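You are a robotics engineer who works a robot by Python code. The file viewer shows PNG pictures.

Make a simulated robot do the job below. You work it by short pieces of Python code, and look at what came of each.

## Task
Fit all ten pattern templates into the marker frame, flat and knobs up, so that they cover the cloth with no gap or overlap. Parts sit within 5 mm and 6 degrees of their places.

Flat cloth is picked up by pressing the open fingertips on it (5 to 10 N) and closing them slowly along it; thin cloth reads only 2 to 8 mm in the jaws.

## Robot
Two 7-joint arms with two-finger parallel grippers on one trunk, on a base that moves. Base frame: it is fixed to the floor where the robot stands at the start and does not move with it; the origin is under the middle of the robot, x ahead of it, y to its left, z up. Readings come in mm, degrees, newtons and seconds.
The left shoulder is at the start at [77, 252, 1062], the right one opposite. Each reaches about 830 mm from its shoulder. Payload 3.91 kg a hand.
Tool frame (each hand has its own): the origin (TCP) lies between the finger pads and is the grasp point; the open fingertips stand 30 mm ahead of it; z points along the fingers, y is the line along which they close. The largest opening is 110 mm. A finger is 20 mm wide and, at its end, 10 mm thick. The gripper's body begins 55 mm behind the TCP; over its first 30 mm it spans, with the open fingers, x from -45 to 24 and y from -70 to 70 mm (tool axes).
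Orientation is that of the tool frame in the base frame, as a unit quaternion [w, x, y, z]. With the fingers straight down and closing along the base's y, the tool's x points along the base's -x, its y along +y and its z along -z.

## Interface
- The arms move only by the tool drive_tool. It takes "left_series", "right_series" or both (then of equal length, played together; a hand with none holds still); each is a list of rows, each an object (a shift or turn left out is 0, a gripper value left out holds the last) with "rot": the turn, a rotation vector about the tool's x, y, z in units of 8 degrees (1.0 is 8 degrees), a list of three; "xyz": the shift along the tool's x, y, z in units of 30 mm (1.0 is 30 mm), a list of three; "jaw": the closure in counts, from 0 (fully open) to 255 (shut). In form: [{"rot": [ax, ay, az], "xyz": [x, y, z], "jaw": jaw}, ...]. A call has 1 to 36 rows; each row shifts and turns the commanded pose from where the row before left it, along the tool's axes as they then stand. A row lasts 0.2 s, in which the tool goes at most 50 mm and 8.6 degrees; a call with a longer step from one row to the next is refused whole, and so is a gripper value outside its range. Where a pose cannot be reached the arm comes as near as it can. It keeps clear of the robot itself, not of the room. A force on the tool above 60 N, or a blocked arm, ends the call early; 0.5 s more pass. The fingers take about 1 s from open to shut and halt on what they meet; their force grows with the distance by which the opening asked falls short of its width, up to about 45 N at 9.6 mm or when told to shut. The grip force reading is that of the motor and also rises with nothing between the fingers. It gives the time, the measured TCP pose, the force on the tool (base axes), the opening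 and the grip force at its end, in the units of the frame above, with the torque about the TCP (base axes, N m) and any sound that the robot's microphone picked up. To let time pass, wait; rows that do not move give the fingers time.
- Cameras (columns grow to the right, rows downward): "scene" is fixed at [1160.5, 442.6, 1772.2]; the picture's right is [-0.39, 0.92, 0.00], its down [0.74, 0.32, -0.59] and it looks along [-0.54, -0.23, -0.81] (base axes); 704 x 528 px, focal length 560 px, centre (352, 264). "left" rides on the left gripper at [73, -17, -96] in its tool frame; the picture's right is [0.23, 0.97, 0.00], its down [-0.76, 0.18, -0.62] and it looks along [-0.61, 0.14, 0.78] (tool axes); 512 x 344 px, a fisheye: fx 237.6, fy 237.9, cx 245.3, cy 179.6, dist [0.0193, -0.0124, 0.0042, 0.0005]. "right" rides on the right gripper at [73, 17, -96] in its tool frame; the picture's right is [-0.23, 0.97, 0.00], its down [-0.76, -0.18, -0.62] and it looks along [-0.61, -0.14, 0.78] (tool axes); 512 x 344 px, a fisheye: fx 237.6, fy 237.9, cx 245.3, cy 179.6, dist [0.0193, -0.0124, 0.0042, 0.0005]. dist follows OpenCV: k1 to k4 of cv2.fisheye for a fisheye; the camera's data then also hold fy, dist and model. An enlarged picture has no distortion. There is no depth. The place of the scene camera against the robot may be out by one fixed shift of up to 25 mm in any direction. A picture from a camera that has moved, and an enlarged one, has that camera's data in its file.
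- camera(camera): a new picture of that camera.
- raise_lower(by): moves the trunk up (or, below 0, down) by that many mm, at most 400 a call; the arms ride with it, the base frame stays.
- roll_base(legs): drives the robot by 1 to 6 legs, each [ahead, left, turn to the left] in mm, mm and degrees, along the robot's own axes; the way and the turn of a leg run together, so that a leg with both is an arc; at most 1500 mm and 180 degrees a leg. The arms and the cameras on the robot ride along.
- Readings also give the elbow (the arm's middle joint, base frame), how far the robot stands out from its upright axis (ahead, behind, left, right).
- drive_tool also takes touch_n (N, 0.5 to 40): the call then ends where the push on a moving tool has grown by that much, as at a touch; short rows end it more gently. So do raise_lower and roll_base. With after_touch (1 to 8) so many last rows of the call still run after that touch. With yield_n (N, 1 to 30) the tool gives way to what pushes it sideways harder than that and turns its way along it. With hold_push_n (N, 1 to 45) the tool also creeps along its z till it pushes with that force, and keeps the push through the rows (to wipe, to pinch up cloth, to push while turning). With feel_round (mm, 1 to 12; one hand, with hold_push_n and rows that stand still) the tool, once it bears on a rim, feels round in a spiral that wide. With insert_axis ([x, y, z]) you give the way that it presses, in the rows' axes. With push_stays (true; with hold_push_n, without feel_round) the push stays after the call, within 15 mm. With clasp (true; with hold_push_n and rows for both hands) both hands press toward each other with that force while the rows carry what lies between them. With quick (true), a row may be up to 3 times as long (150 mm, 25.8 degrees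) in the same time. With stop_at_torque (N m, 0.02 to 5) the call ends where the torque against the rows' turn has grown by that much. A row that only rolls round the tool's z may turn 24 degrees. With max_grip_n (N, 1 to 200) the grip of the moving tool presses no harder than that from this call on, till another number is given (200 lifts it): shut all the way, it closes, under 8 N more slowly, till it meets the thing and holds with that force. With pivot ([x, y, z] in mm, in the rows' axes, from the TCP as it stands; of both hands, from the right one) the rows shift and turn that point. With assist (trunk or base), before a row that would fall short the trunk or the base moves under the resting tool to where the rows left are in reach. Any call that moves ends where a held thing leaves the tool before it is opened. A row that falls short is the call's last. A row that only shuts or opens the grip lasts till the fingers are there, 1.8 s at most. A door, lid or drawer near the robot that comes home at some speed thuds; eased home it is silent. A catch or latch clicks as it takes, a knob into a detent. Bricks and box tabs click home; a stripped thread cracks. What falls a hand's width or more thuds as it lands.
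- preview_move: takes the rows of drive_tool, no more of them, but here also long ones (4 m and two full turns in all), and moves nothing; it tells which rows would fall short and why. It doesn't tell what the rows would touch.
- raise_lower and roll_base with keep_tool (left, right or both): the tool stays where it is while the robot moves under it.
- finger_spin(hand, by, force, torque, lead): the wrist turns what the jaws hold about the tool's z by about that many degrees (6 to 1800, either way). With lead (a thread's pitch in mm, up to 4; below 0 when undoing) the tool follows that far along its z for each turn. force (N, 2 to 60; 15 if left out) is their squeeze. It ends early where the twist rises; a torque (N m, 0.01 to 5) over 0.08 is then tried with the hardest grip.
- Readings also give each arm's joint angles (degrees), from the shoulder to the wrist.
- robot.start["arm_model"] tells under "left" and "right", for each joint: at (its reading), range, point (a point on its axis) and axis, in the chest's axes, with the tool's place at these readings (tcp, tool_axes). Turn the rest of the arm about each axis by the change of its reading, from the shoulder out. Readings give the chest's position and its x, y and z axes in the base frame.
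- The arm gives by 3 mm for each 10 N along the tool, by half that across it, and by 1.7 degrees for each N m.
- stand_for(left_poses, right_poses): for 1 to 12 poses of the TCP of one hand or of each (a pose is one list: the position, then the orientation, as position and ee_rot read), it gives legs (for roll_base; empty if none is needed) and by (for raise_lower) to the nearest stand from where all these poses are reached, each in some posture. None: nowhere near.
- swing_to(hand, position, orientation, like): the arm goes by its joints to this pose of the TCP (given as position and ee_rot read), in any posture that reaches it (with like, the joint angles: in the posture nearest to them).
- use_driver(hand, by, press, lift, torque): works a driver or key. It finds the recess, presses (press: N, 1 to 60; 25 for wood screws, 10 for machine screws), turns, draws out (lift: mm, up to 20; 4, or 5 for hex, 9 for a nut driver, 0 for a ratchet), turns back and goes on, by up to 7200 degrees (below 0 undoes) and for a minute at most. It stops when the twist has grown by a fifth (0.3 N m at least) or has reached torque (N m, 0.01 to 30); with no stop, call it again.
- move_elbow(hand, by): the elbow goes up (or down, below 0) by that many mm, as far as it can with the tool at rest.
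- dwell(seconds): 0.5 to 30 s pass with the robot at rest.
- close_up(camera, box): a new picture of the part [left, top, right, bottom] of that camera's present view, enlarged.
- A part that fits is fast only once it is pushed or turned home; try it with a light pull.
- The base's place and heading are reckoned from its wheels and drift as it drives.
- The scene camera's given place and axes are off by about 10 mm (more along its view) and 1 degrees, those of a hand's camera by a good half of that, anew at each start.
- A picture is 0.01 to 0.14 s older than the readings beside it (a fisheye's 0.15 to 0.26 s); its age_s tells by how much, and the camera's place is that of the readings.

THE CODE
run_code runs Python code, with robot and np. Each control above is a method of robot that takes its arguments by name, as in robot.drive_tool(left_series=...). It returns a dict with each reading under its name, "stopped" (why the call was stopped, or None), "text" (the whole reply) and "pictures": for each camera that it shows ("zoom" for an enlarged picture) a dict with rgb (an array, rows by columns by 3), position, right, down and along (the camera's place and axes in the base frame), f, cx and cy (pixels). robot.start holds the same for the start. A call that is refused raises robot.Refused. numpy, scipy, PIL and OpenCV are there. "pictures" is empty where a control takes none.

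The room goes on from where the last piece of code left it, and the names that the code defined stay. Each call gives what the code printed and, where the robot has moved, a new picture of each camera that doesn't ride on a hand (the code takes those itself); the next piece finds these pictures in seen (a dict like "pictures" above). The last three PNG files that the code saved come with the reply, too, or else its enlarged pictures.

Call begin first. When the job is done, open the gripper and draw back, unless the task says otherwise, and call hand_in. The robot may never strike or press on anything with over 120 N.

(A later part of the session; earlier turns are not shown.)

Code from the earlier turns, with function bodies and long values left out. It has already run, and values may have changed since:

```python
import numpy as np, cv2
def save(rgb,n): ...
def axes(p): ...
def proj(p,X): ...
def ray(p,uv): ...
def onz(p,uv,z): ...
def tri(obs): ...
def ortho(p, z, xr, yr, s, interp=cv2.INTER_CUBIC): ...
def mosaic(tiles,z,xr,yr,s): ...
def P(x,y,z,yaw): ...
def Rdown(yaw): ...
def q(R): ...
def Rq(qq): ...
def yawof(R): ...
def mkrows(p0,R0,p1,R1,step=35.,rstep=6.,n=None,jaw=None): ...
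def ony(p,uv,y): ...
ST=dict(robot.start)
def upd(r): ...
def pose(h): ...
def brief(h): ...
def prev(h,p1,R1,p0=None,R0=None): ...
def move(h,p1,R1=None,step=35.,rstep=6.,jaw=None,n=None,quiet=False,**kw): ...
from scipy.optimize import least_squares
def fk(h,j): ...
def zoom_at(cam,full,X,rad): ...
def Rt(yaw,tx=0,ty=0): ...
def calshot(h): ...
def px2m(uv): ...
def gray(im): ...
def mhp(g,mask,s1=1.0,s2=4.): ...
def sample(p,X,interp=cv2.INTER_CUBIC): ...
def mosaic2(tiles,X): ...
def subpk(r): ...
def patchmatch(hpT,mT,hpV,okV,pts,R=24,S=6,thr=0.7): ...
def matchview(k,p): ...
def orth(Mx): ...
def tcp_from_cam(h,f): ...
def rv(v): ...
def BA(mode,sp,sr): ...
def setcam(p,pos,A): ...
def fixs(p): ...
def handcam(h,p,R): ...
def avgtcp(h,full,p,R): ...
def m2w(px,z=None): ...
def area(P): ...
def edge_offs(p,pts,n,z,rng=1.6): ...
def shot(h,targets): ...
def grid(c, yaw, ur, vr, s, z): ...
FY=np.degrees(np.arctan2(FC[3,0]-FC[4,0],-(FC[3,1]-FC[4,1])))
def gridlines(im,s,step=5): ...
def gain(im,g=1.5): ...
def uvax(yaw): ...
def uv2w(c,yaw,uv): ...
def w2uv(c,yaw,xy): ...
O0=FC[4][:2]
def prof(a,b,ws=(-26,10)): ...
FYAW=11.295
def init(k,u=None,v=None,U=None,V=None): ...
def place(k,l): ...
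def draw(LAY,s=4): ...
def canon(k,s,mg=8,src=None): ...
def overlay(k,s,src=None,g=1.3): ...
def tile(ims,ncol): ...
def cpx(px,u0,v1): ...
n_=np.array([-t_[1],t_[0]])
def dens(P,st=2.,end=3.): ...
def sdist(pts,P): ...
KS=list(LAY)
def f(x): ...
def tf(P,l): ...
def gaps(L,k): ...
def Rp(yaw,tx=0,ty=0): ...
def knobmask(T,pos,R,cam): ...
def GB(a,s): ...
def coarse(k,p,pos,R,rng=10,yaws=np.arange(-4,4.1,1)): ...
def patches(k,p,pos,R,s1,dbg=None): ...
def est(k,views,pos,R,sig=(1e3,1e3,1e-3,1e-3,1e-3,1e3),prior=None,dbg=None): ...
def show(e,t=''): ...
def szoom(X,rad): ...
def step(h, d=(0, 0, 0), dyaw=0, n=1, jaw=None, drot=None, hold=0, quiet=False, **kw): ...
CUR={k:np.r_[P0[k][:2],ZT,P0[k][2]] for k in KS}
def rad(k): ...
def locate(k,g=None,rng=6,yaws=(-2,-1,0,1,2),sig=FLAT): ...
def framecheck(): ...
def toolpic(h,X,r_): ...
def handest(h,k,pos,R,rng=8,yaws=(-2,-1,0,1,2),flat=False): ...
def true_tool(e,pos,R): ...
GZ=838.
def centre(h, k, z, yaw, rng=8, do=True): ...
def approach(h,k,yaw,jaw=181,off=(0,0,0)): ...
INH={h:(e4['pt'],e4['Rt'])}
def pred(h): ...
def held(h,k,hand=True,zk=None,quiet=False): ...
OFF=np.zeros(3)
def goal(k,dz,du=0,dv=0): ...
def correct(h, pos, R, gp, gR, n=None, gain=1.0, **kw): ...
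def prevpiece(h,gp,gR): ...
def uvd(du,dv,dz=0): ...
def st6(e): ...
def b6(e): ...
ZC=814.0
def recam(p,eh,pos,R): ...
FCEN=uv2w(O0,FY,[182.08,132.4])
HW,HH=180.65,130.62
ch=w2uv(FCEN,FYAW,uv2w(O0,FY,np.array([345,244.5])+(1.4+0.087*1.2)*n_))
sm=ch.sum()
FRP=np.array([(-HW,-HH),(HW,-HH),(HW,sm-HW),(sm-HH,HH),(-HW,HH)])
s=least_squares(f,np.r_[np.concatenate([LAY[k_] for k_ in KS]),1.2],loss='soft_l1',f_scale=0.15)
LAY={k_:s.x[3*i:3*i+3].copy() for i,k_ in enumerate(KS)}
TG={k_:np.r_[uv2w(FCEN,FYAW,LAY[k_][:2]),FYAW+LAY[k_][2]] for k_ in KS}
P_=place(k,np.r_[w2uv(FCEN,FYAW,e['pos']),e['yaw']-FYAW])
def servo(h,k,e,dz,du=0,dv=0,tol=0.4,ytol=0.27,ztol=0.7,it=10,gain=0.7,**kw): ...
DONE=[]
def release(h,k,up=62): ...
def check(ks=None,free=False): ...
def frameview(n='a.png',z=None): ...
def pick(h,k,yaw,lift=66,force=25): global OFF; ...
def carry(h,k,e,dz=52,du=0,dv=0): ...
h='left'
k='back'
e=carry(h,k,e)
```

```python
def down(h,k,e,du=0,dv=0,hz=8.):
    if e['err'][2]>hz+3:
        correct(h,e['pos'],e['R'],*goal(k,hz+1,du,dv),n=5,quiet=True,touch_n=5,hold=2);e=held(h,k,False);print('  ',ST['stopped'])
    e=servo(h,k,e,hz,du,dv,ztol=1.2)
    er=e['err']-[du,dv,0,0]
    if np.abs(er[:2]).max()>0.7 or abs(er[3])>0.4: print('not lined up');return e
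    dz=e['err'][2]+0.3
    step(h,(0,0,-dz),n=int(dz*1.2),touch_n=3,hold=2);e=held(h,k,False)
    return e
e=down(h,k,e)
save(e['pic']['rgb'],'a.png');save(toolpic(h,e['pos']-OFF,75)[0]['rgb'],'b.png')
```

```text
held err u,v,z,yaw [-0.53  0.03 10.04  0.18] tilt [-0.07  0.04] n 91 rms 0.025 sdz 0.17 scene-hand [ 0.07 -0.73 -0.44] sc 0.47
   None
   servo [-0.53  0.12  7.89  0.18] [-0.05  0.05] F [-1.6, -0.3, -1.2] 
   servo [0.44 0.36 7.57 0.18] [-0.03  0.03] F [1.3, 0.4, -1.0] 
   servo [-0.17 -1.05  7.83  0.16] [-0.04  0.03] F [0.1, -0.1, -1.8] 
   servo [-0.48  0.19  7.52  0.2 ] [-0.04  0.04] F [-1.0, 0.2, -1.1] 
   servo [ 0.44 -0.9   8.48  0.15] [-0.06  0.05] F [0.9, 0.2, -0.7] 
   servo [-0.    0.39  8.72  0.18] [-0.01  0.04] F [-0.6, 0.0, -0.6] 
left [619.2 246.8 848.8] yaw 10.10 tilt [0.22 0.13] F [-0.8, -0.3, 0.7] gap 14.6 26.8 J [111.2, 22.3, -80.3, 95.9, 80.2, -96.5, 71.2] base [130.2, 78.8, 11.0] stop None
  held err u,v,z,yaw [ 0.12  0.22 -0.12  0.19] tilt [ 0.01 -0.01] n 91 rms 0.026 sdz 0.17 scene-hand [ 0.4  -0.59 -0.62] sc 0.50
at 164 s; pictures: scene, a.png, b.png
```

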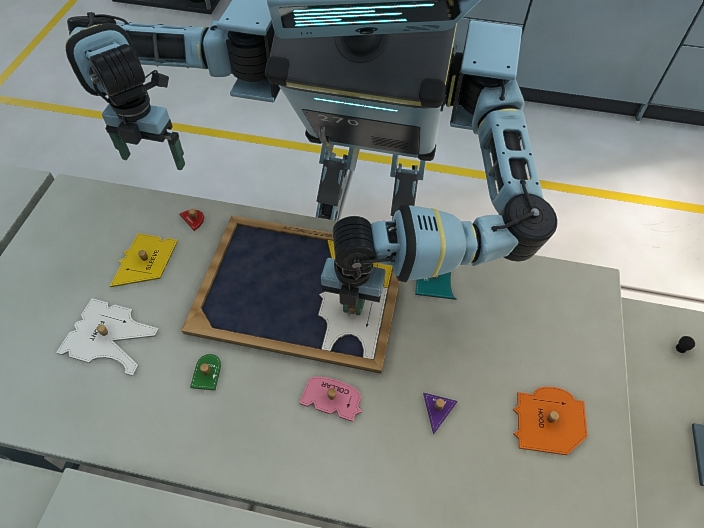

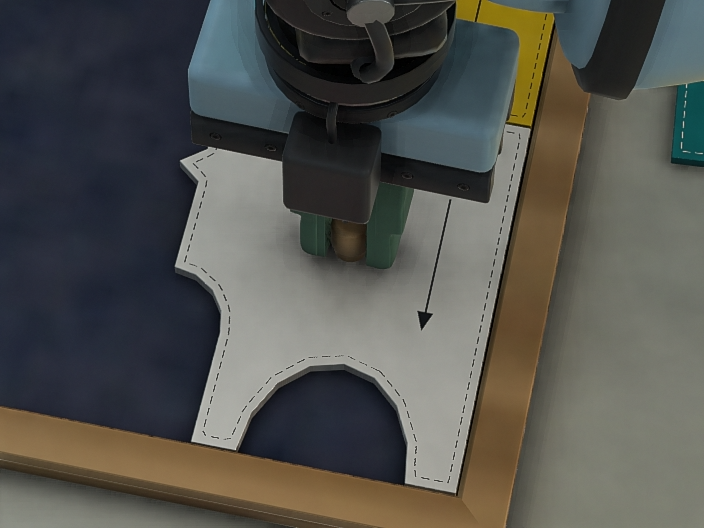

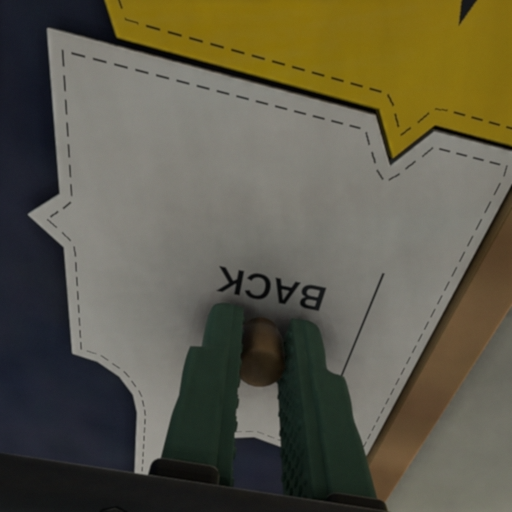

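```python
release(h,k);move('left',[450,500,930],Rt(10));check(free=True)
h='right';k='sl2';OFF=np.zeros(3)
e=pick(h,k,-75);e=carry(h,k,e,du=1.5,dv=1.5)
save(e['pic']['rgb'],'a.png');save(e['eh']['pic']['rgb'],'b.png')
```

```text
left [619.4 247.  848.8] yaw 10.10 tilt [-0.12  0.1 ] F [-0.2, 0.1, -0.3] gap 30.5 0.0 J [111.2, 22.3, -80.2, 95.6, 80.4, -96.6, 71.0] base [130.2, 78.8, 11.0] stop None
left [449.2 501.1 928.2] yaw 9.64 tilt [0.23 0.02] F [-0.3, 0.5, 0.5] gap 30.5 0.1 J [114.4, 76.6, -71.0, 127.6, 95.5, -99.9, 49.6] base [130.2, 78.8, 11.0] stop None
 check sl1 u,v [ 0.22 -0.05] yaw -0.08 n 102 rms 0.016 z -0.04+-0.24 tilt [ 0.01 -0.02]
 check back u,v [-0.01  0.32] yaw 0.19 n 122 rms 0.028 z -0.17+-0.18 tilt [0.01 0.02]
right [ 673.9 -221.3  900.8] yaw -75.05 tilt [-0.3 -0.2] F [-0.2, -0.1, 0.0] gap 31.7 0.1 J [113.9, 70.4, -75.3, 107.3, 89.5, -97.7, 122.5] base [130.2, 78.8, 11.0] stop None
right [ 675.1 -219.9  873.1] yaw -75.05 tilt [0.23 0.11] F [-0.2, -0.1, -0.4] gap 31.7 0.2 J [110.6, 70.6, -76.3, 107.5, 87.1, -93.7, 122.3] base [130.2, 78.7, 11.0] stop None
 scene check (np.float32(0.81), 88, array([-0.  ,  0.02,  0.  ]))
 centre: score 0.65 n 88 tool [ 674.09 -221.05  874.49] read-true [ 0.37  0.03 -1.74] d [-0.05  1.49 -6.49] dr [-0.11  0.13 -0.03]
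right [ 674.4 -218.6  865.5] yaw -75.05 tilt [-0.21 -0.27] F [0.7, 0.6, -0.4] gap 31.7 0.0 J [110.0, 70.3, -76.5, 107.3, 86.8, -93.4, 122.4] base [130.2, 78.8, 11.0] stop None
 centre: score 0.51 n 85 tool [ 674.43 -219.78  837.32] read-true [ 0.06  0.15 -2.02] d [-0.39  0.21  0.68] dr [ 0.09 -0.22 -0.02]
right [ 674.5 -218.9  836.3] yaw -75.05 tilt [-0.14 -0.18] F [0.7, 0.4, -0.5] gap 14.8 22.6 J [106.6, 70.1, -77.5, 106.8, 84.4, -89.7, 122.2] base [130.2, 78.8, 11.0] stop None
 in-hand [ 0.93  0.19 32.15] n 86
  in-hand [ 0.92  0.18 32.12] change [-0.01 -0.   -0.03] [ 0.02 -0.02  0.01] n 87
  held err u,v,z,yaw [335.16  75.15  56.65 -89.07] tilt [-0.02 -0.03] n 86 rms 0.020 sdz 0.25 scene-hand [ 0.48  0.21 -1.16] sc 0.72
right [538.4  95.5 899. ] yaw 14.25 tilt [ 0.28 -0.43] F [0.2, -0.2, 0.3] gap 14.8 22.0 J [116.1, 24.8, -78.1, 118.5, 89.1, -101.3, 89.9] base [130.2, 78.8, 11.0] stop None
  in-hand [ 0.93  0.2  32.13] change [0.01 0.01 0.  ] [ 0.02  0.   -0.  ] n 86
  held err u,v,z,yaw [ 0.99  4.31 52.45 -0.04] tilt [-0.21  0.19] n 77 rms 0.025 sdz 0.20 scene-hand [ 1.22  0.39 -2.  ] sc 0.48
at 185 s; pictures: scene, a.png, b.png
```

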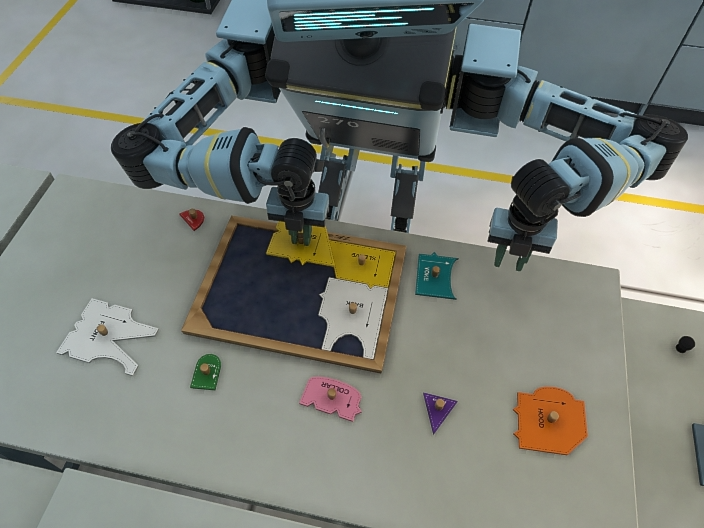

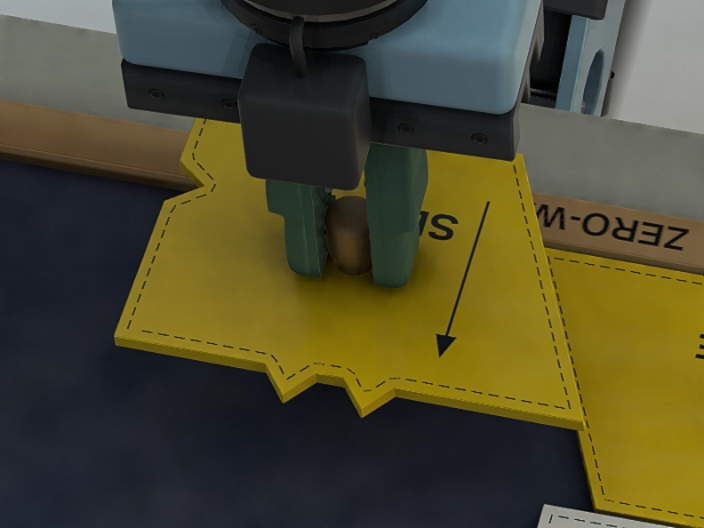

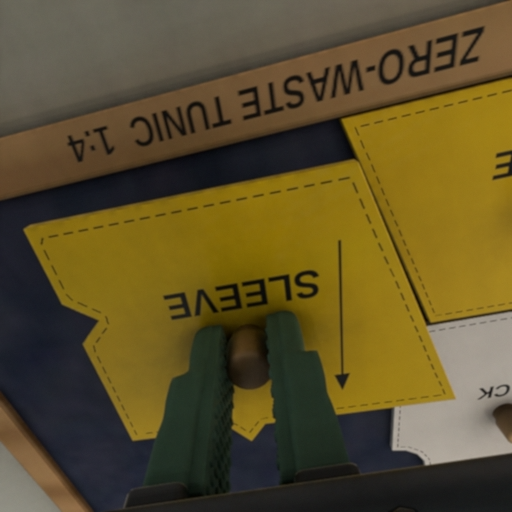

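```python
OFF=np.array([0.5,0.2,0.])
_held=held
def held(h,k,hand=True,zk=None,quiet=False):
    global OFF
    e=_held(h,k,hand,zk,quiet)
    if e is not None and e['n']>15: OFF=OFF+0.25*e['dp']
    return e
e=down(h,k,e,du=1.0,dv=0)
print(OFF)
save(e['pic']['rgb'],'a.png');save(toolpic(h,e['pos']-OFF,75)[0]['rgb'],'b.png')
```

```text
held err u,v,z,yaw [ 1.35 -1.1   6.77 -0.06] tilt [ 0.01 -0.29] n 76 rms 0.020 sdz 0.21 scene-hand [-0.39 -0.65 -0.05] sc 0.49
   None
   servo [ 0.54 -0.16  8.13 -0.07] [ 0.04 -0.28] F [1.6, 0.4, -0.7] 
   servo [ 0.73 -0.06  7.84 -0.09] [-0.18  0.2 ] F [-0.8, 0.1, -1.1] 
right [535.   94.8 848. ] yaw 14.01 tilt [ 0.28 -0.43] F [-0.7, 0.4, 0.4] gap 14.8 22.1 J [111.1, 25.5, -82.9, 119.2, 82.0, -97.2, 89.6] base [130.2, 78.8, 11.0] stop None
  held err u,v,z,yaw [ 0.35  0.14  0.3  -0.08] tilt [-0.11  0.15] n 76 rms 0.022 sdz 0.21 scene-hand [ 0.33  0.02 -0.94] sc 0.46
[ 0.27964659  0.37755985 -0.13841697]
at 191 s; pictures: scene, a.png, b.png
```

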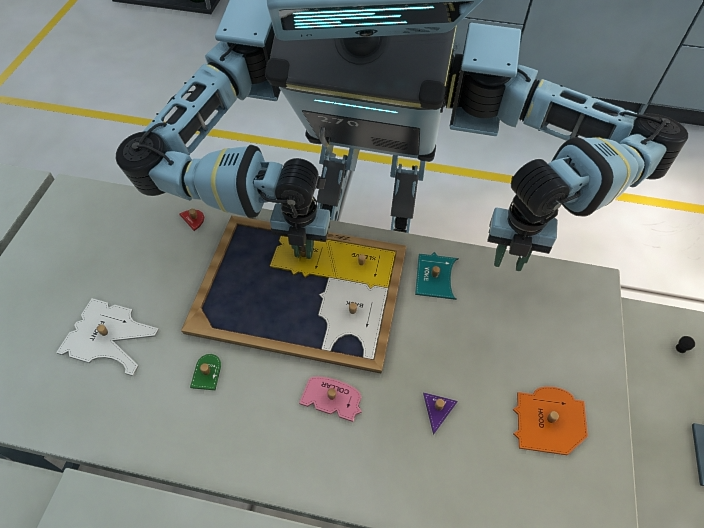

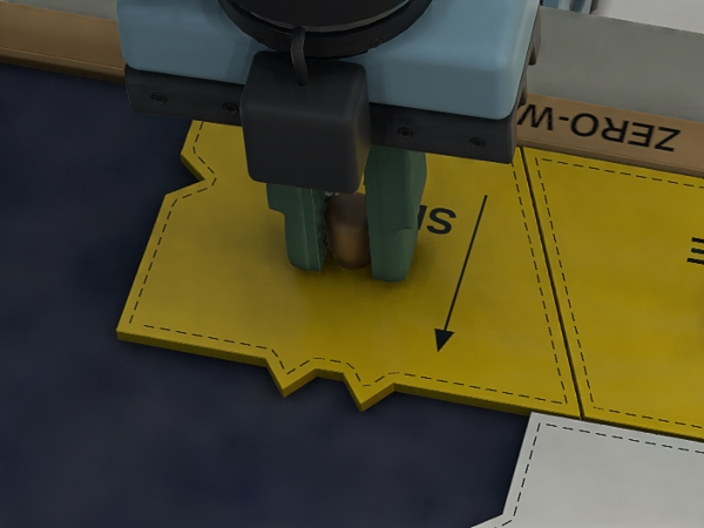

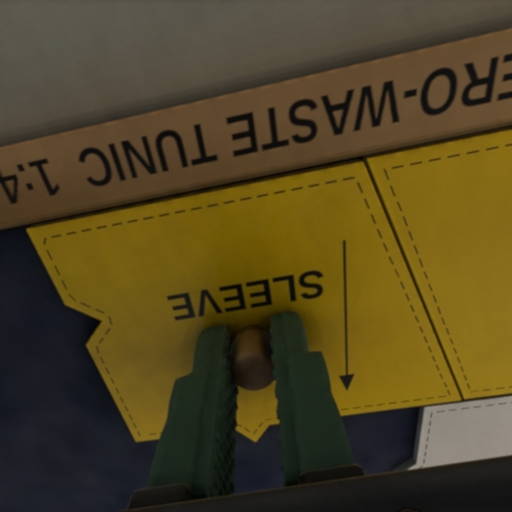

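```python
release(h,k);move('right',[570,-330,930],Rt(10));check(['sl2'],free=True)
h='left';k='yoke'
print(prev('left',[543,-21,900],Rdown(-20)))
e=pick(h,k,75);e=carry(h,k,e)
save(e['pic']['rgb'],'a.png');save(e['eh']['pic']['rgb'],'b.png')
```

```text
right [535.   94.8 847.9] yaw 14.25 tilt [ 0.27 -0.31] F [0.4, -0.1, 0.8] gap 30.4 0.0 J [111.0, 25.5, -82.9, 119.2, 82.0, -97.2, 89.5] base [130.2, 78.8, 11.0] stop None
right [ 569.7 -330.9  928.1] yaw 10.10 tilt [-0.13  0.22] F [0.6, -0.4, 0.9] gap 30.4 0.0 J [111.1, 97.3, -68.8, 120.9, 96.6, -97.8, 25.2] base [130.2, 78.8, 11.0] stop None
 check sl2 u,v [0.41 0.05] yaw -0.07 n 105 rms 0.019 z -0.12+-0.24 tilt [ 0.03 -0.  ]
left hand would fall short: row 12 (row 12: the arm would meet the robot's body; short by 8.0 mm and 0.0 degrees; the last pose is in reach with the trunk moved by 50.0 mm; with assist the robot looks for a place from which the rows are in reach)
left [464.2 369.7 899.8] yaw 75.21 tilt [-0.14  0.18] F [0.3, -0.1, -0.1] gap 32.1 0.0 J [114.7, 55.3, -74.9, 132.9, 92.7, -99.4, 141.5] base [130.2, 78.7, 11.0] stop None
left [464.4 370.  872.3] yaw 75.05 tilt [0. 0.] F [-0.2, 0.3, 0.3] gap 32.1 0.0 J [111.4, 55.6, -77.8, 133.2, 87.7, -96.5, 140.9] base [130.2, 78.8, 11.0] stop None
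 scene check (np.float32(0.63), 58, array([-0.01, -0.01, -0.  ]))
 centre: score 0.72 n 66 tool [464.85 368.79 872.73] read-true [-0.17  1.47 -0.74] d [-1.42  0.24 -4.73] dr [ 0.03  0.05 -0.11]
left [463.5 370.3 867.6] yaw 75.05 tilt [0.09 0.07] F [-0.8, -0.2, 0.2] gap 32.1 0.0 J [110.8, 55.9, -78.1, 133.5, 86.8, -96.1, 140.9] base [130.2, 78.8, 11.0] stop None
 centre: score 0.71 n 63 tool [463.02 369.95 838.51] read-true [-0.18  0.37 -1.  ] d [ 0.41 -0.91 -0.51] dr [ 0.01 -0.03 -0.06]
 centre: score 0.70 n 63 tool [463.46 369.04 837.54] read-true [-0.05  1.22 -0.34] d [-0.03 -0.    0.46] dr [ 0.04  0.06 -0.1 ]
left [463.7 370.3 837.6] yaw 75.05 tilt [ 0.07 -0.09] F [0.0, -0.3, 0.0] gap 14.8 21.9 J [107.1, 55.9, -80.1, 133.1, 81.9, -93.7, 140.3] base [130.2, 78.8, 11.0] stop None
 in-hand [ 0.35 -0.49 33.58] n 65
  in-hand [ 0.37 -0.51 33.59] change [ 0.02 -0.02  0.01] [0.01 0.03 0.01] n 65
  held err u,v,z,yaw [-397.69   -2.41   56.53   94.31] tilt [-0.01  0.  ] n 50 rms 0.027 sdz 0.32 scene-hand [ 0.3   0.85 -0.91] sc 0.49
Traceback (most recent call last):
  File "code47", line 5, in <module>
    e=pick(h,k,75);e=carry(h,k,e)
                     ~~~~~^^^^^^^
  File "code43", line 24, in carry
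    if 'every row' not in a: raise Exception(a)
                             ^^^^^^^^^^^^^^^^^^
Exception: left hand would fall short: row 12 (row 12: the arm would meet the robot's body; short by 8.0 mm and 2.0 degrees; the last pose is in reach with the trunk moved by 50.0 mm; with assist the robot looks for a place from which the rows are in reach)
at 209 s; pictures: scene, 577_zoom.png, 580_zoom.png, 581_zoom.png
```

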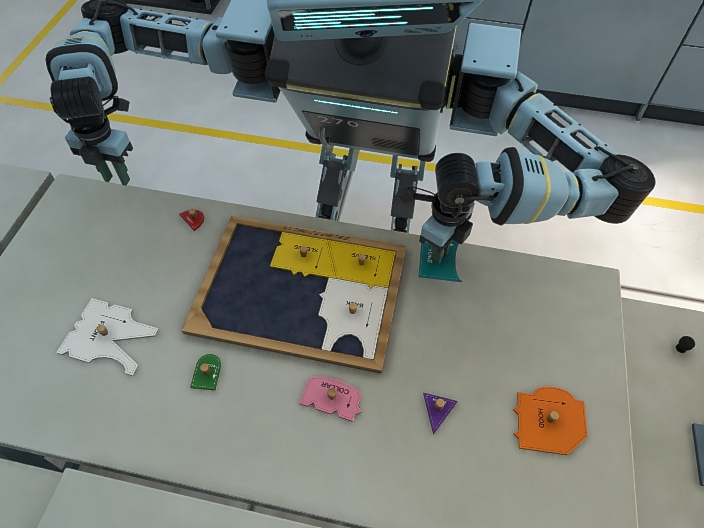

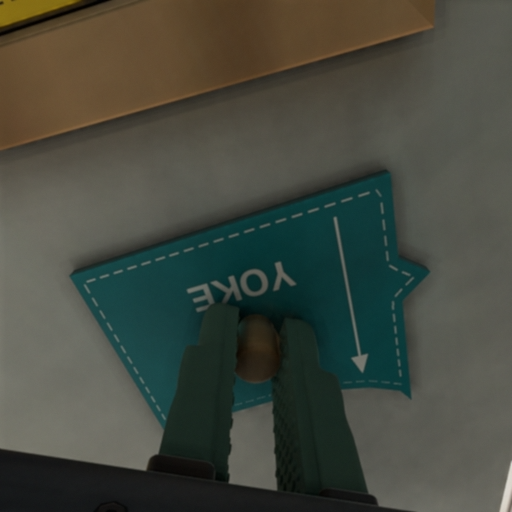

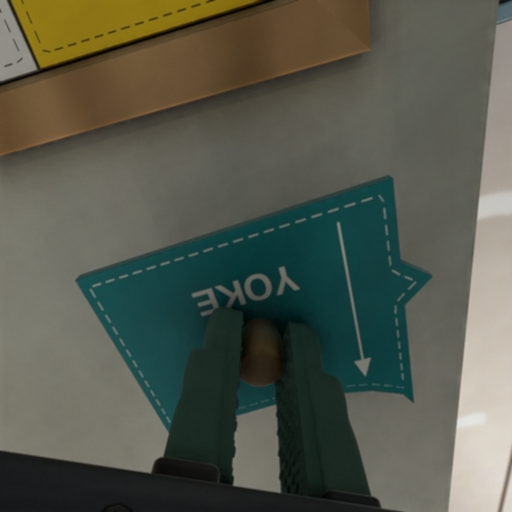

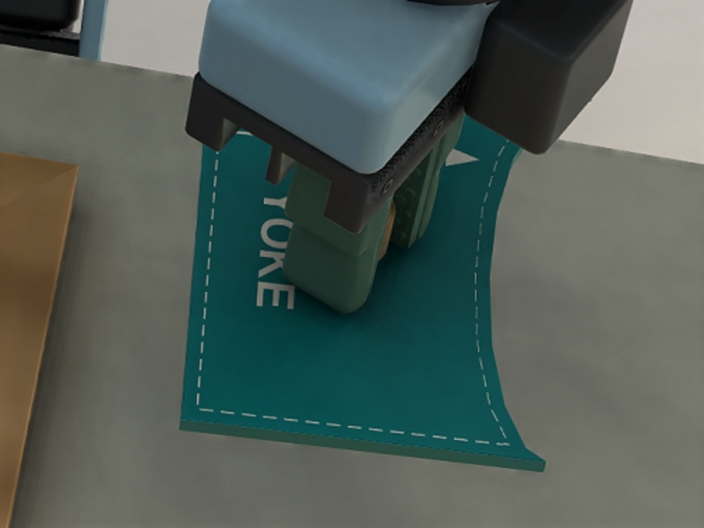

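```python
move('right',[570,-260,940],Rt(10))
r=upd(robot.roll_base(legs=[[0,-70,0]]));brief('left');brief('right')
def reacq(h,k):
    global OFF
    pos,R=pred(h);eh=handest(h,k,pos,R,3,(-1.5,0,1.5));print('  in-hand change',(eh['pt']-INH[h][0]).round(2));INH[h]=(eh['pt'],eh['Rt']);pos,R=eh['pos'],eh['R']
    p=szoom(pos+OFF,rad(k)+25);sc,p1,R1=coarse(k,p,pos+OFF,R,18,np.arange(-3,3.1,1));e=est(k,[p],p1,R1,(1e3,1e3,0.5,.08,.08,1e3),prior=(pos,R));show(e,'reacq %.2f'%sc)
    OFF=e['pos']-pos;print('  OFF',OFF.round(2),'dyaw %.2f'%(e['yaw']-eh['yaw']));return held(h,k)
e=reacq(h,k);gp,gR=goal(k,52);print(prevpiece(h,gp-OFF,gR))
save(e['pic']['rgb'],'a.png')
```

```text
right [ 568.3 -260.1  940.4] yaw 10.10 tilt [-0.11 -0.01] F [-0.1, -0.4, -0.9] gap 30.4 0.0 J [115.0, 88.5, -69.0, 126.6, 98.2, -101.1, 39.8] base [130.2, 78.8, 11.0] stop None
left [476.4 299.6 904.4] yaw 75.05 tilt [ 0.07 -0.09] F [0.9, 0.6, -1.2] gap 14.8 22.1 J [115.2, 55.3, -75.0, 133.3, 93.3, -99.4, 141.7] base [140.2, 7.0, 11.2] stop None
right [ 583.4 -330.1  941. ] yaw 10.10 tilt [-0.12  0.1 ] F [0.4, 0.1, 0.2] gap 30.4 0.0 J [115.1, 88.6, -69.0, 126.5, 98.3, -101.1, 39.6] base [140.2, 7.0, 11.2] stop None
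  in-hand change [-0.02  0.02 -0.02]
reacq 0.47 [476.92 298.7  870.23] yaw 105.60 tilt [-0.02  0.04] n 51 rms 0.025 sd [0.22 0.06 0.31 0.05 0.04 0.03]
  OFF [-0.   -0.63 -0.13] dyaw 0.02
  in-hand [ 0.35 -0.48 33.57] change [-0.  0.  0.] [ 0.   -0.01  0.  ] n 64
  held err u,v,z,yaw [-326.5    -3.23   56.14   94.31] tilt [-0.01  0.02] n 52 rms 0.022 sdz 0.31 scene-hand [-0.05 -0.02 -0.08] sc 0.49
every row is in reach
at 211 s; pictures: scene, a.png
```

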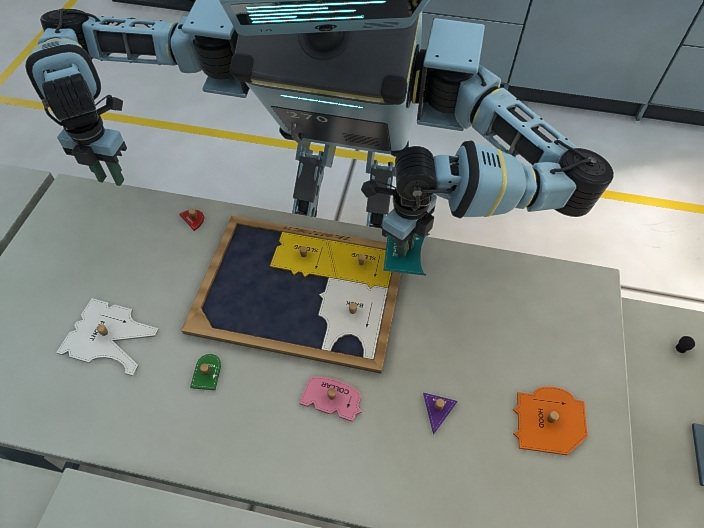

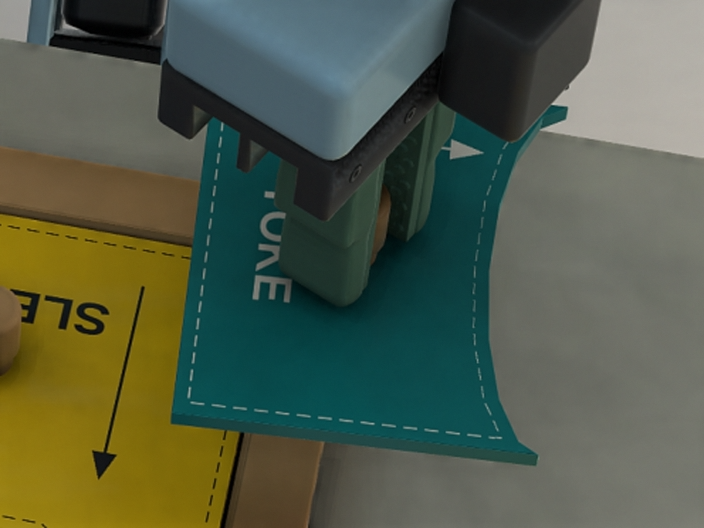

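```python
e=carry(h,k,e);e=down(h,k,e,du=0.15,dv=0.1)
save(e['pic']['rgb'],'a.png');save(toolpic(h,e['pos']-OFF,75)[0]['rgb'],'b.png')
```

```text
left [545.1 -19.2 899.9] yaw -18.89 tilt [-0.09  0.13] F [0.2, -0.1, -0.8] gap 14.8 22.4 J [119.2, -4.1, -81.9, 95.3, 87.6, -98.7, 69.0] base [140.2, 6.7, 11.2] stop None
  in-hand [ 0.37 -0.48 33.58] change [0.02 0.01 0.01] [ 0.   -0.    0.01] n 65
  held err u,v,z,yaw [-0.33 -0.25 51.84  0.24] tilt [ 0.06 -0.25] n 58 rms 0.024 sdz 0.27 scene-hand [-0.27 -1.31 -0.62] sc 0.52
  held err u,v,z,yaw [ 0.85  0.24  9.14 -0.18] tilt [ 0.06 -0.21] n 56 rms 0.022 sdz 0.28 scene-hand [ 0.92 -0.48 -0.05] sc 0.46
   None
   servo [ 0.82  0.25  7.37 -0.16] [-0.12  0.3 ] F [-0.5, -0.3, -1.2] 
   servo [ 0.2   0.04  7.76 -0.17] [-0.12  0.3 ] F [0.1, 0.0, -0.3] 
left [543.8 -19.1 848.4] yaw -19.34 tilt [ 0.06 -0.36] F [0.0, 0.2, -0.7] gap 14.8 21.8 J [114.8, -3.2, -86.9, 95.7, 82.8, -93.9, 68.1] base [140.2, 6.7, 11.2] stop None
  held err u,v,z,yaw [-0.47  0.06  0.57 -0.22] tilt [-0.12  0.24] n 56 rms 0.022 sdz 0.28 scene-hand [ 0.78 -0.19 -0.18] sc 0.41
at 222 s; pictures: scene, a.png, b.png
```

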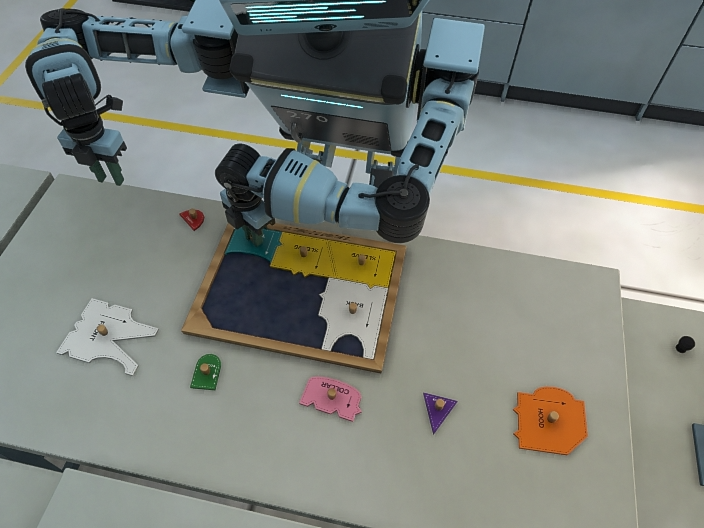

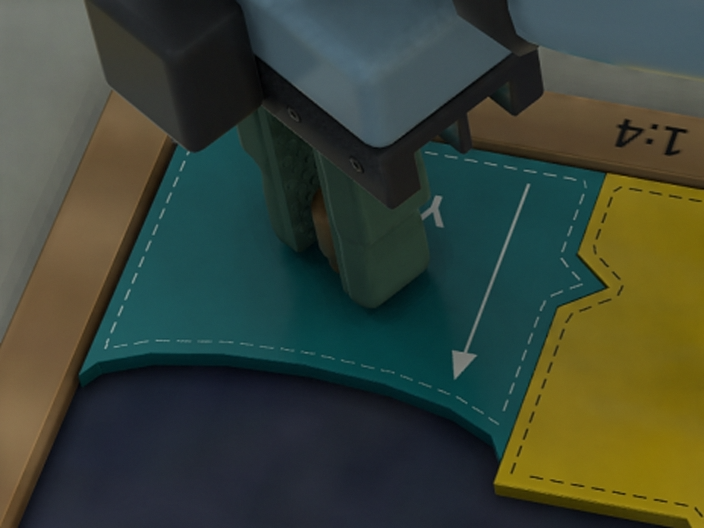

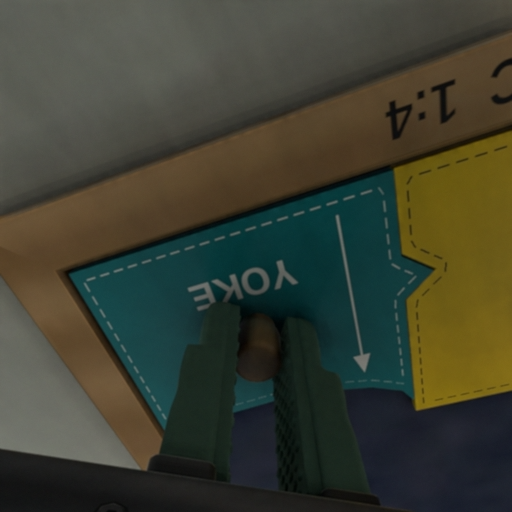

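```python
e=servo(h,k,e,0.0,du=0.1,dv=-0.1,tol=0.35,ztol=0.45,it=6)
if np.abs(e['err'][:2]).max()<0.6 and e['err'][2]<0.7:
    release(h,k);move('left',[520,400,930],Rt(10));check(free=True);frameview()
```

```text
servo [ 0.57  0.05 -0.06 -0.2 ] [ 0.05 -0.14] F [0.6, 0.8, 2.5] 
   servo [ 0.64  0.18 -0.11 -0.21] [-0.02 -0.07] F [-1.0, 0.5, 1.3] 
   servo [-0.31  0.02 -0.09 -0.22] [ 0.01 -0.1 ] F [0.2, 0.2, -0.5] 
   servo [-0.32  0.03 -0.09 -0.22] [ 0.  -0.1] F [0.1, -0.4, 0.0] 
   servo [-0.25  0.04 -0.06  0.26] [-0.   -0.08] F [-0.1, -0.4, 0.3] 
left [544.3 -19.5 845.6] yaw -18.76 tilt [0.02 0.11] F [0.4, 0.4, 0.5] gap 30.3 0.2 J [114.7, -3.5, -87.0, 95.3, 82.7, -94.1, 68.4] base [140.2, 6.7, 11.2] stop None
left [519.2 402.  929.4] yaw 9.64 tilt [ 0.02 -0.23] F [-0.5, 0.3, 0.8] gap 30.3 0.0 J [119.1, 64.6, -75.8, 118.7, 94.5, -100.6, 53.0] base [140.2, 6.7, 11.2] stop None
 check sl1 u,v [ 0.23 -0.06] yaw -0.08 n 102 rms 0.016 z -0.03+-0.24 tilt [ 0.01 -0.02]
 check back u,v [0.01 0.32] yaw 0.19 n 122 rms 0.028 z -0.17+-0.18 tilt [0.01 0.02]
 check sl2 u,v [0.1 0.1] yaw -0.10 n 105 rms 0.019 z -0.14+-0.24 tilt [0.03 0.  ]
 check yoke u,v [-0.28  0.14] yaw 0.32 n 71 rms 0.023 z -0.08+-0.39 tilt [-0.02 -0.04]
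at 233 s; pictures: scene, a.png
```

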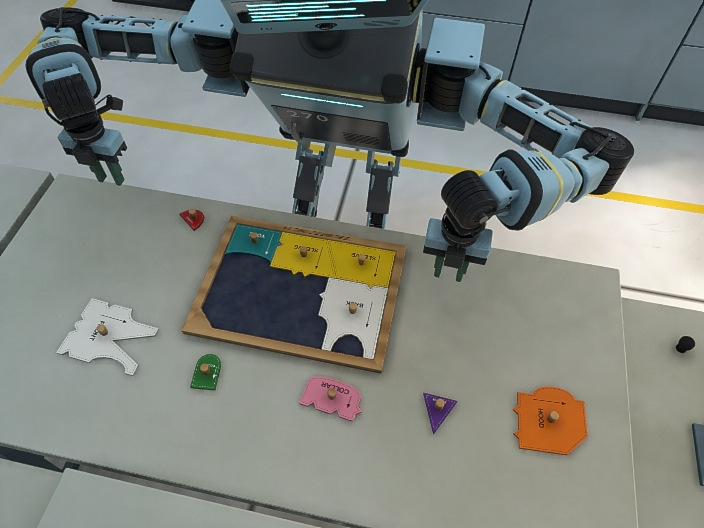

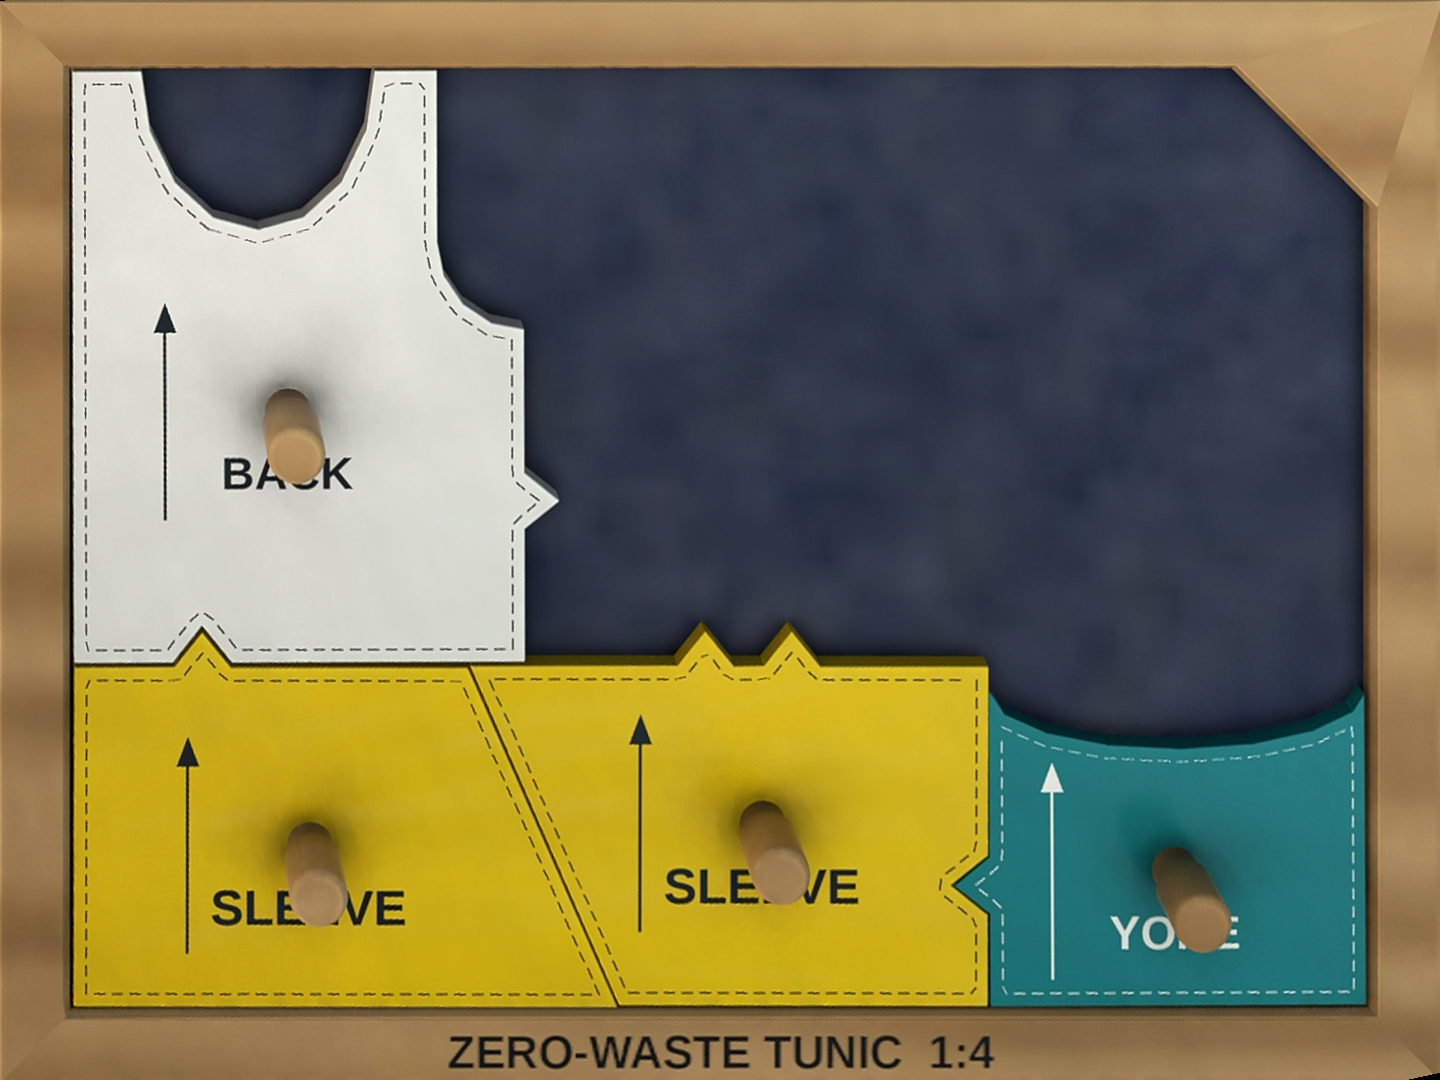

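```python
def pick(h,k,yaw,lift=66,force=25):
    global OFF
    e=locate(k,rng=8)
    if e is None or e['score']<0.4 or np.linalg.norm(e['pos']-CUR[k][:3])>1: show(e,'moved?');raise Exception('piece not where expected')
    e=approach(h,k,yaw,off=-OFF)
    if e is not None and np.linalg.norm(e['pos']-CUR[k][:3])>1: save(szoom(CUR[k][:3],120)['rgb'],'a.png');raise Exception('piece moved during approach')
    e2,d=centre(h,k,868,yaw,do=False)
    if np.abs(d[:2]).max()>6 or e2['n']<15: save(e2['pic']['rgb'],'a.png');raise Exception('check')
    e2,d=centre(h,k,868,yaw)
    r=step(h,(0,0,-29.5),n=6,hold=1,touch_n=5,quiet=True)
    if r['stopped']: raise Exception(r['stopped'])
    offs=[CUR[k][:3]-e2['pos']]
    for i in range(3):
        e3,d=centre(h,k,GZ+0.3,yaw,rng=4,do=False);offs.append(CUR[k][:3]-e3['pos'])
        if np.abs(d).max()<0.8: break
        if np.abs(d).max()>4: raise Exception('far off')
        step(h,d*0.7,n=2,hold=1,quiet=True)
    OFF=(OFF+np.mean(offs,0))/2
    upd(robot.drive_tool(**{h+'_series':[{'jaw':205},{'jaw':212},{'jaw':220},{'jaw':255},{},{},{}]},max_grip_n=force));brief(h)
    if not 12<ST[h+'_finger_gap']<18: raise Exception('bad grip')
    e4=handest(h,k,CUR[k][:3]-OFF,Rp(CUR[k][3]),4,flat=True);INH[h]=(e4['pt'],e4['Rt']);print(' in-hand',e4['pt'].round(2),'n',e4['n'])
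    step(h,(0,0,lift),n=7,hold=1,quiet=True)
    return held(h,k)
h='right';k='facing'
e=pick(h,k,-14)
save(e['pic']['rgb'],'a.png');save(e['eh']['pic']['rgb'],'b.png')
```

```text
right [ 531.9 -184.8  899.2] yaw -13.89 tilt [ 0.1  -0.13] F [0.3, -0.2, -0.6] gap 31.4 0.1 J [111.4, 67.4, -72.3, 141.3, 93.4, -98.2, 98.5] base [140.2, 6.7, 11.2] stop None
right [ 532.  -184.3  871.9] yaw -13.89 tilt [-0.01 -0.11] F [0.3, 1.4, -1.0] gap 31.4 0.1 J [107.5, 67.7, -74.4, 141.3, 88.1, -95.6, 97.7] base [140.2, 6.7, 11.2] stop None
 scene check (np.float32(0.84), 21, array([-0.  , -0.01,  0.  ]))
 centre: score 0.38 n 23 tool [ 532.64 -186.1   875.54] read-true [-0.45  0.94 -4.09] d [-0.36  0.9  -7.54] dr [ 0.1   0.08 -0.1 ]
 centre: score 0.38 n 23 tool [ 532.63 -186.1   875.54] read-true [-0.45  0.94 -4.1 ] d [-0.35  0.9  -7.54] dr [ 0.1   0.08 -0.1 ]
right [ 532.4 -184.2  864.5] yaw -13.89 tilt [0. 0.] F [-0.4, -0.3, 0.6] gap 31.4 0.0 J [106.5, 67.8, -75.0, 141.3, 86.7, -94.9, 97.6] base [140.2, 6.7, 11.2] stop None
 centre: score 0.25 n 11 tool [ 532.34 -185.45  835.5 ] read-true [-0.09  0.89 -1.1 ] d [-0.07  0.25  2.8 ] dr [ 0.01  0.12 -0.12]
 centre: score 0.28 n 11 tool [ 532.2  -185.46  835.22] read-true [-0.14  0.73  0.26] d [0.08 0.26 3.08] dr [-0.04  0.   -0.21]
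 centre: score 0.29 n 11 tool [ 531.78 -184.68  837.37] read-true [-0.47  1.17  0.55] d [ 0.5  -0.52  0.93] dr [-0.05 -0.06 -0.22]
right [ 531.1 -184.2  838.8] yaw -13.89 tilt [0. 0.] F [0.4, 0.3, -0.3] gap 14.6 22.3 J [102.9, 67.4, -76.8, 141.0, 81.8, -92.7, 97.5] base [140.2, 6.7, 11.2] stop None
 in-hand [-0.75  0.06 35.26] n 12
  in-hand [-0.72  0.07 35.21] change [ 0.03  0.02 -0.05] [0.14 0.14 0.01] n 12
  held err u,v,z,yaw [ 414.75 -244.13   55.53  -37.14] tilt [0.18 0.04] n 20 rms 0.021 sdz 0.48 scene-hand [ 0.34 -0.14 -0.17] sc 0.77
at 244 s; pictures: scene, a.png, b.png
```

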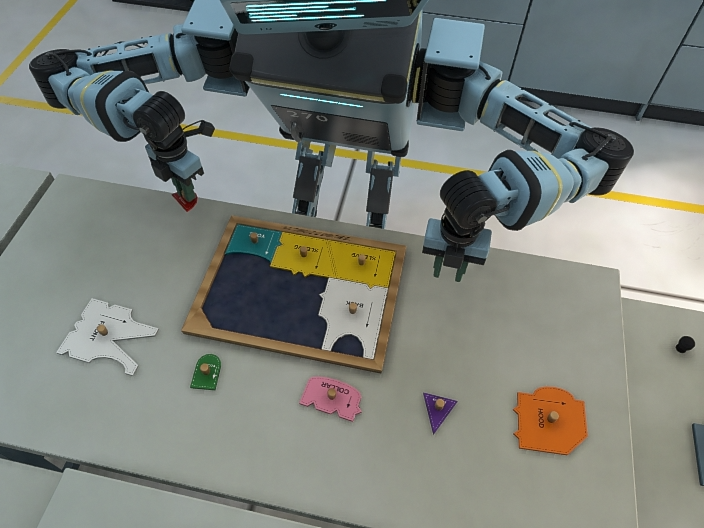

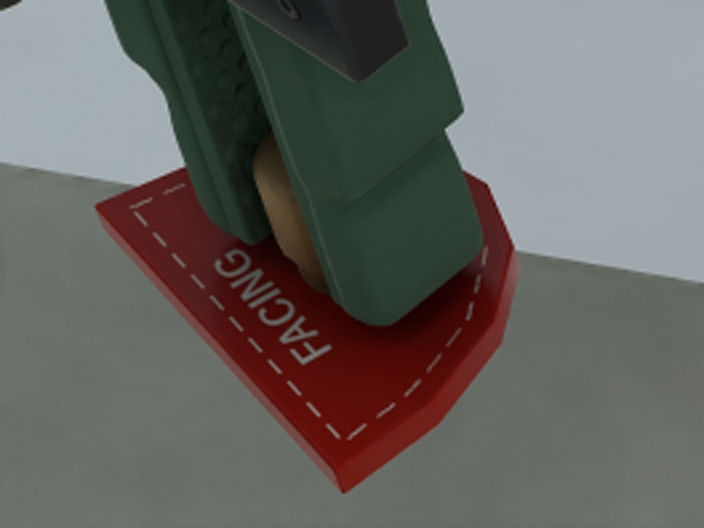

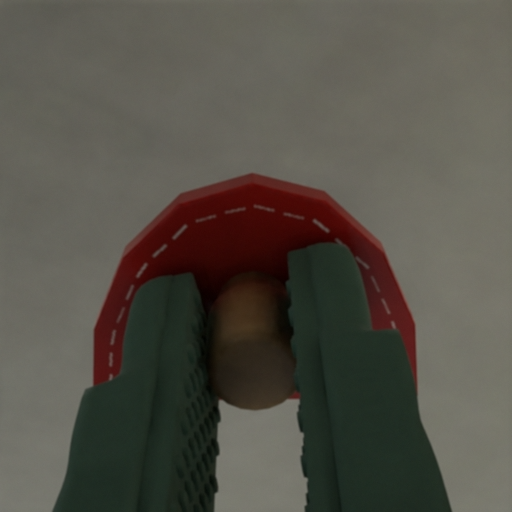

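```python
move('left',[500,440,940],Rt(10),quiet=True)
r=upd(robot.roll_base(legs=[[115,0,0]]));brief('left');brief('right');print(ST['stands out'],ST['chest position'])
e=reacq(h,k);gp,gR=goal(k,52);print('facing',prevpiece(h,gp-OFF,gR))
def prevseq(h,poses):
    p,R=pose(h);rows=[]
    for p1,y in poses:
        R1=Rdown(y);rows+=mkrows(p,R,p1,R1,step=150,rstep=40);p,R=np.array(p1,float),R1
    return len(rows),robot.preview_move(**{h+'_series':rows})['text']
for hh,kk,yp in[('right','front',95),('right','pocket',25),('left','collar',0),('left','hood',80),('left','gusset',110)]:
    dy=(TG[kk][2]-CUR[kk][3]+180)%360-180
    if kk=='gusset': dy=-177.2
    a=CUR[kk][:2];b=TG[kk][:2]
    print(kk,prevseq(hh,[([*a,900],yp),([*a,836],yp),([*a,905],yp),([*((a+b)/2),905],yp+dy/2),([*b,900],yp+dy),([*b,846],yp+dy),([*b,912],yp+dy)]))
save(e['pic']['rgb'],'a.png')
```

```text
left [612.5 461.1 940.3] yaw 10.10 tilt [-0.11 -0.01] F [-0.1, 0.3, -0.4] gap 30.3 0.1 J [119.2, 70.8, -74.0, 118.9, 95.6, -102.0, 47.6] base [254.1, 34.1, 10.9] stop None
right [ 642.6 -163.6  905.3] yaw -13.89 tilt [0. 0.] F [0.5, -0.6, -0.3] gap 14.6 21.9 J [112.6, 67.5, -72.0, 141.2, 94.8, -98.5, 98.5] base [254.1, 34.1, 10.9] stop None
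[488.0, 311.0, 628.0, 615.0] [313.6, 44.7, 1073.2]
  in-hand change [-0.02 -0.02  0.05]
reacq 0.78 [ 644.35 -164.52  869.05] yaw -25.84 tilt [0.32 0.08] n 19 rms 0.029 sd [0.25 0.33 0.48 0.07 0.08 0.1 ]
  OFF [ 1.01 -0.42 -0.18] dyaw 0.12
  in-hand [-0.74  0.05 35.27] change [0.   0.   0.01] [0.03 0.06 0.01] n 13
  held err u,v,z,yaw [ 415.67 -130.24   54.85  -37.13] tilt [0.38 0.09] n 19 rms 0.032 sdz 0.48 scene-hand [-0.11 -0.15 -0.19] sc 0.80
facing every row is in reach
front (11, 'every row is in reach')
pocket (8, 'every row is in reach')
collar (10, 'every row is in reach')
hood (12, 'every row is in reach')
gusset (13, 'every row is in reach')
at 246 s; pictures: scene, a.png
```

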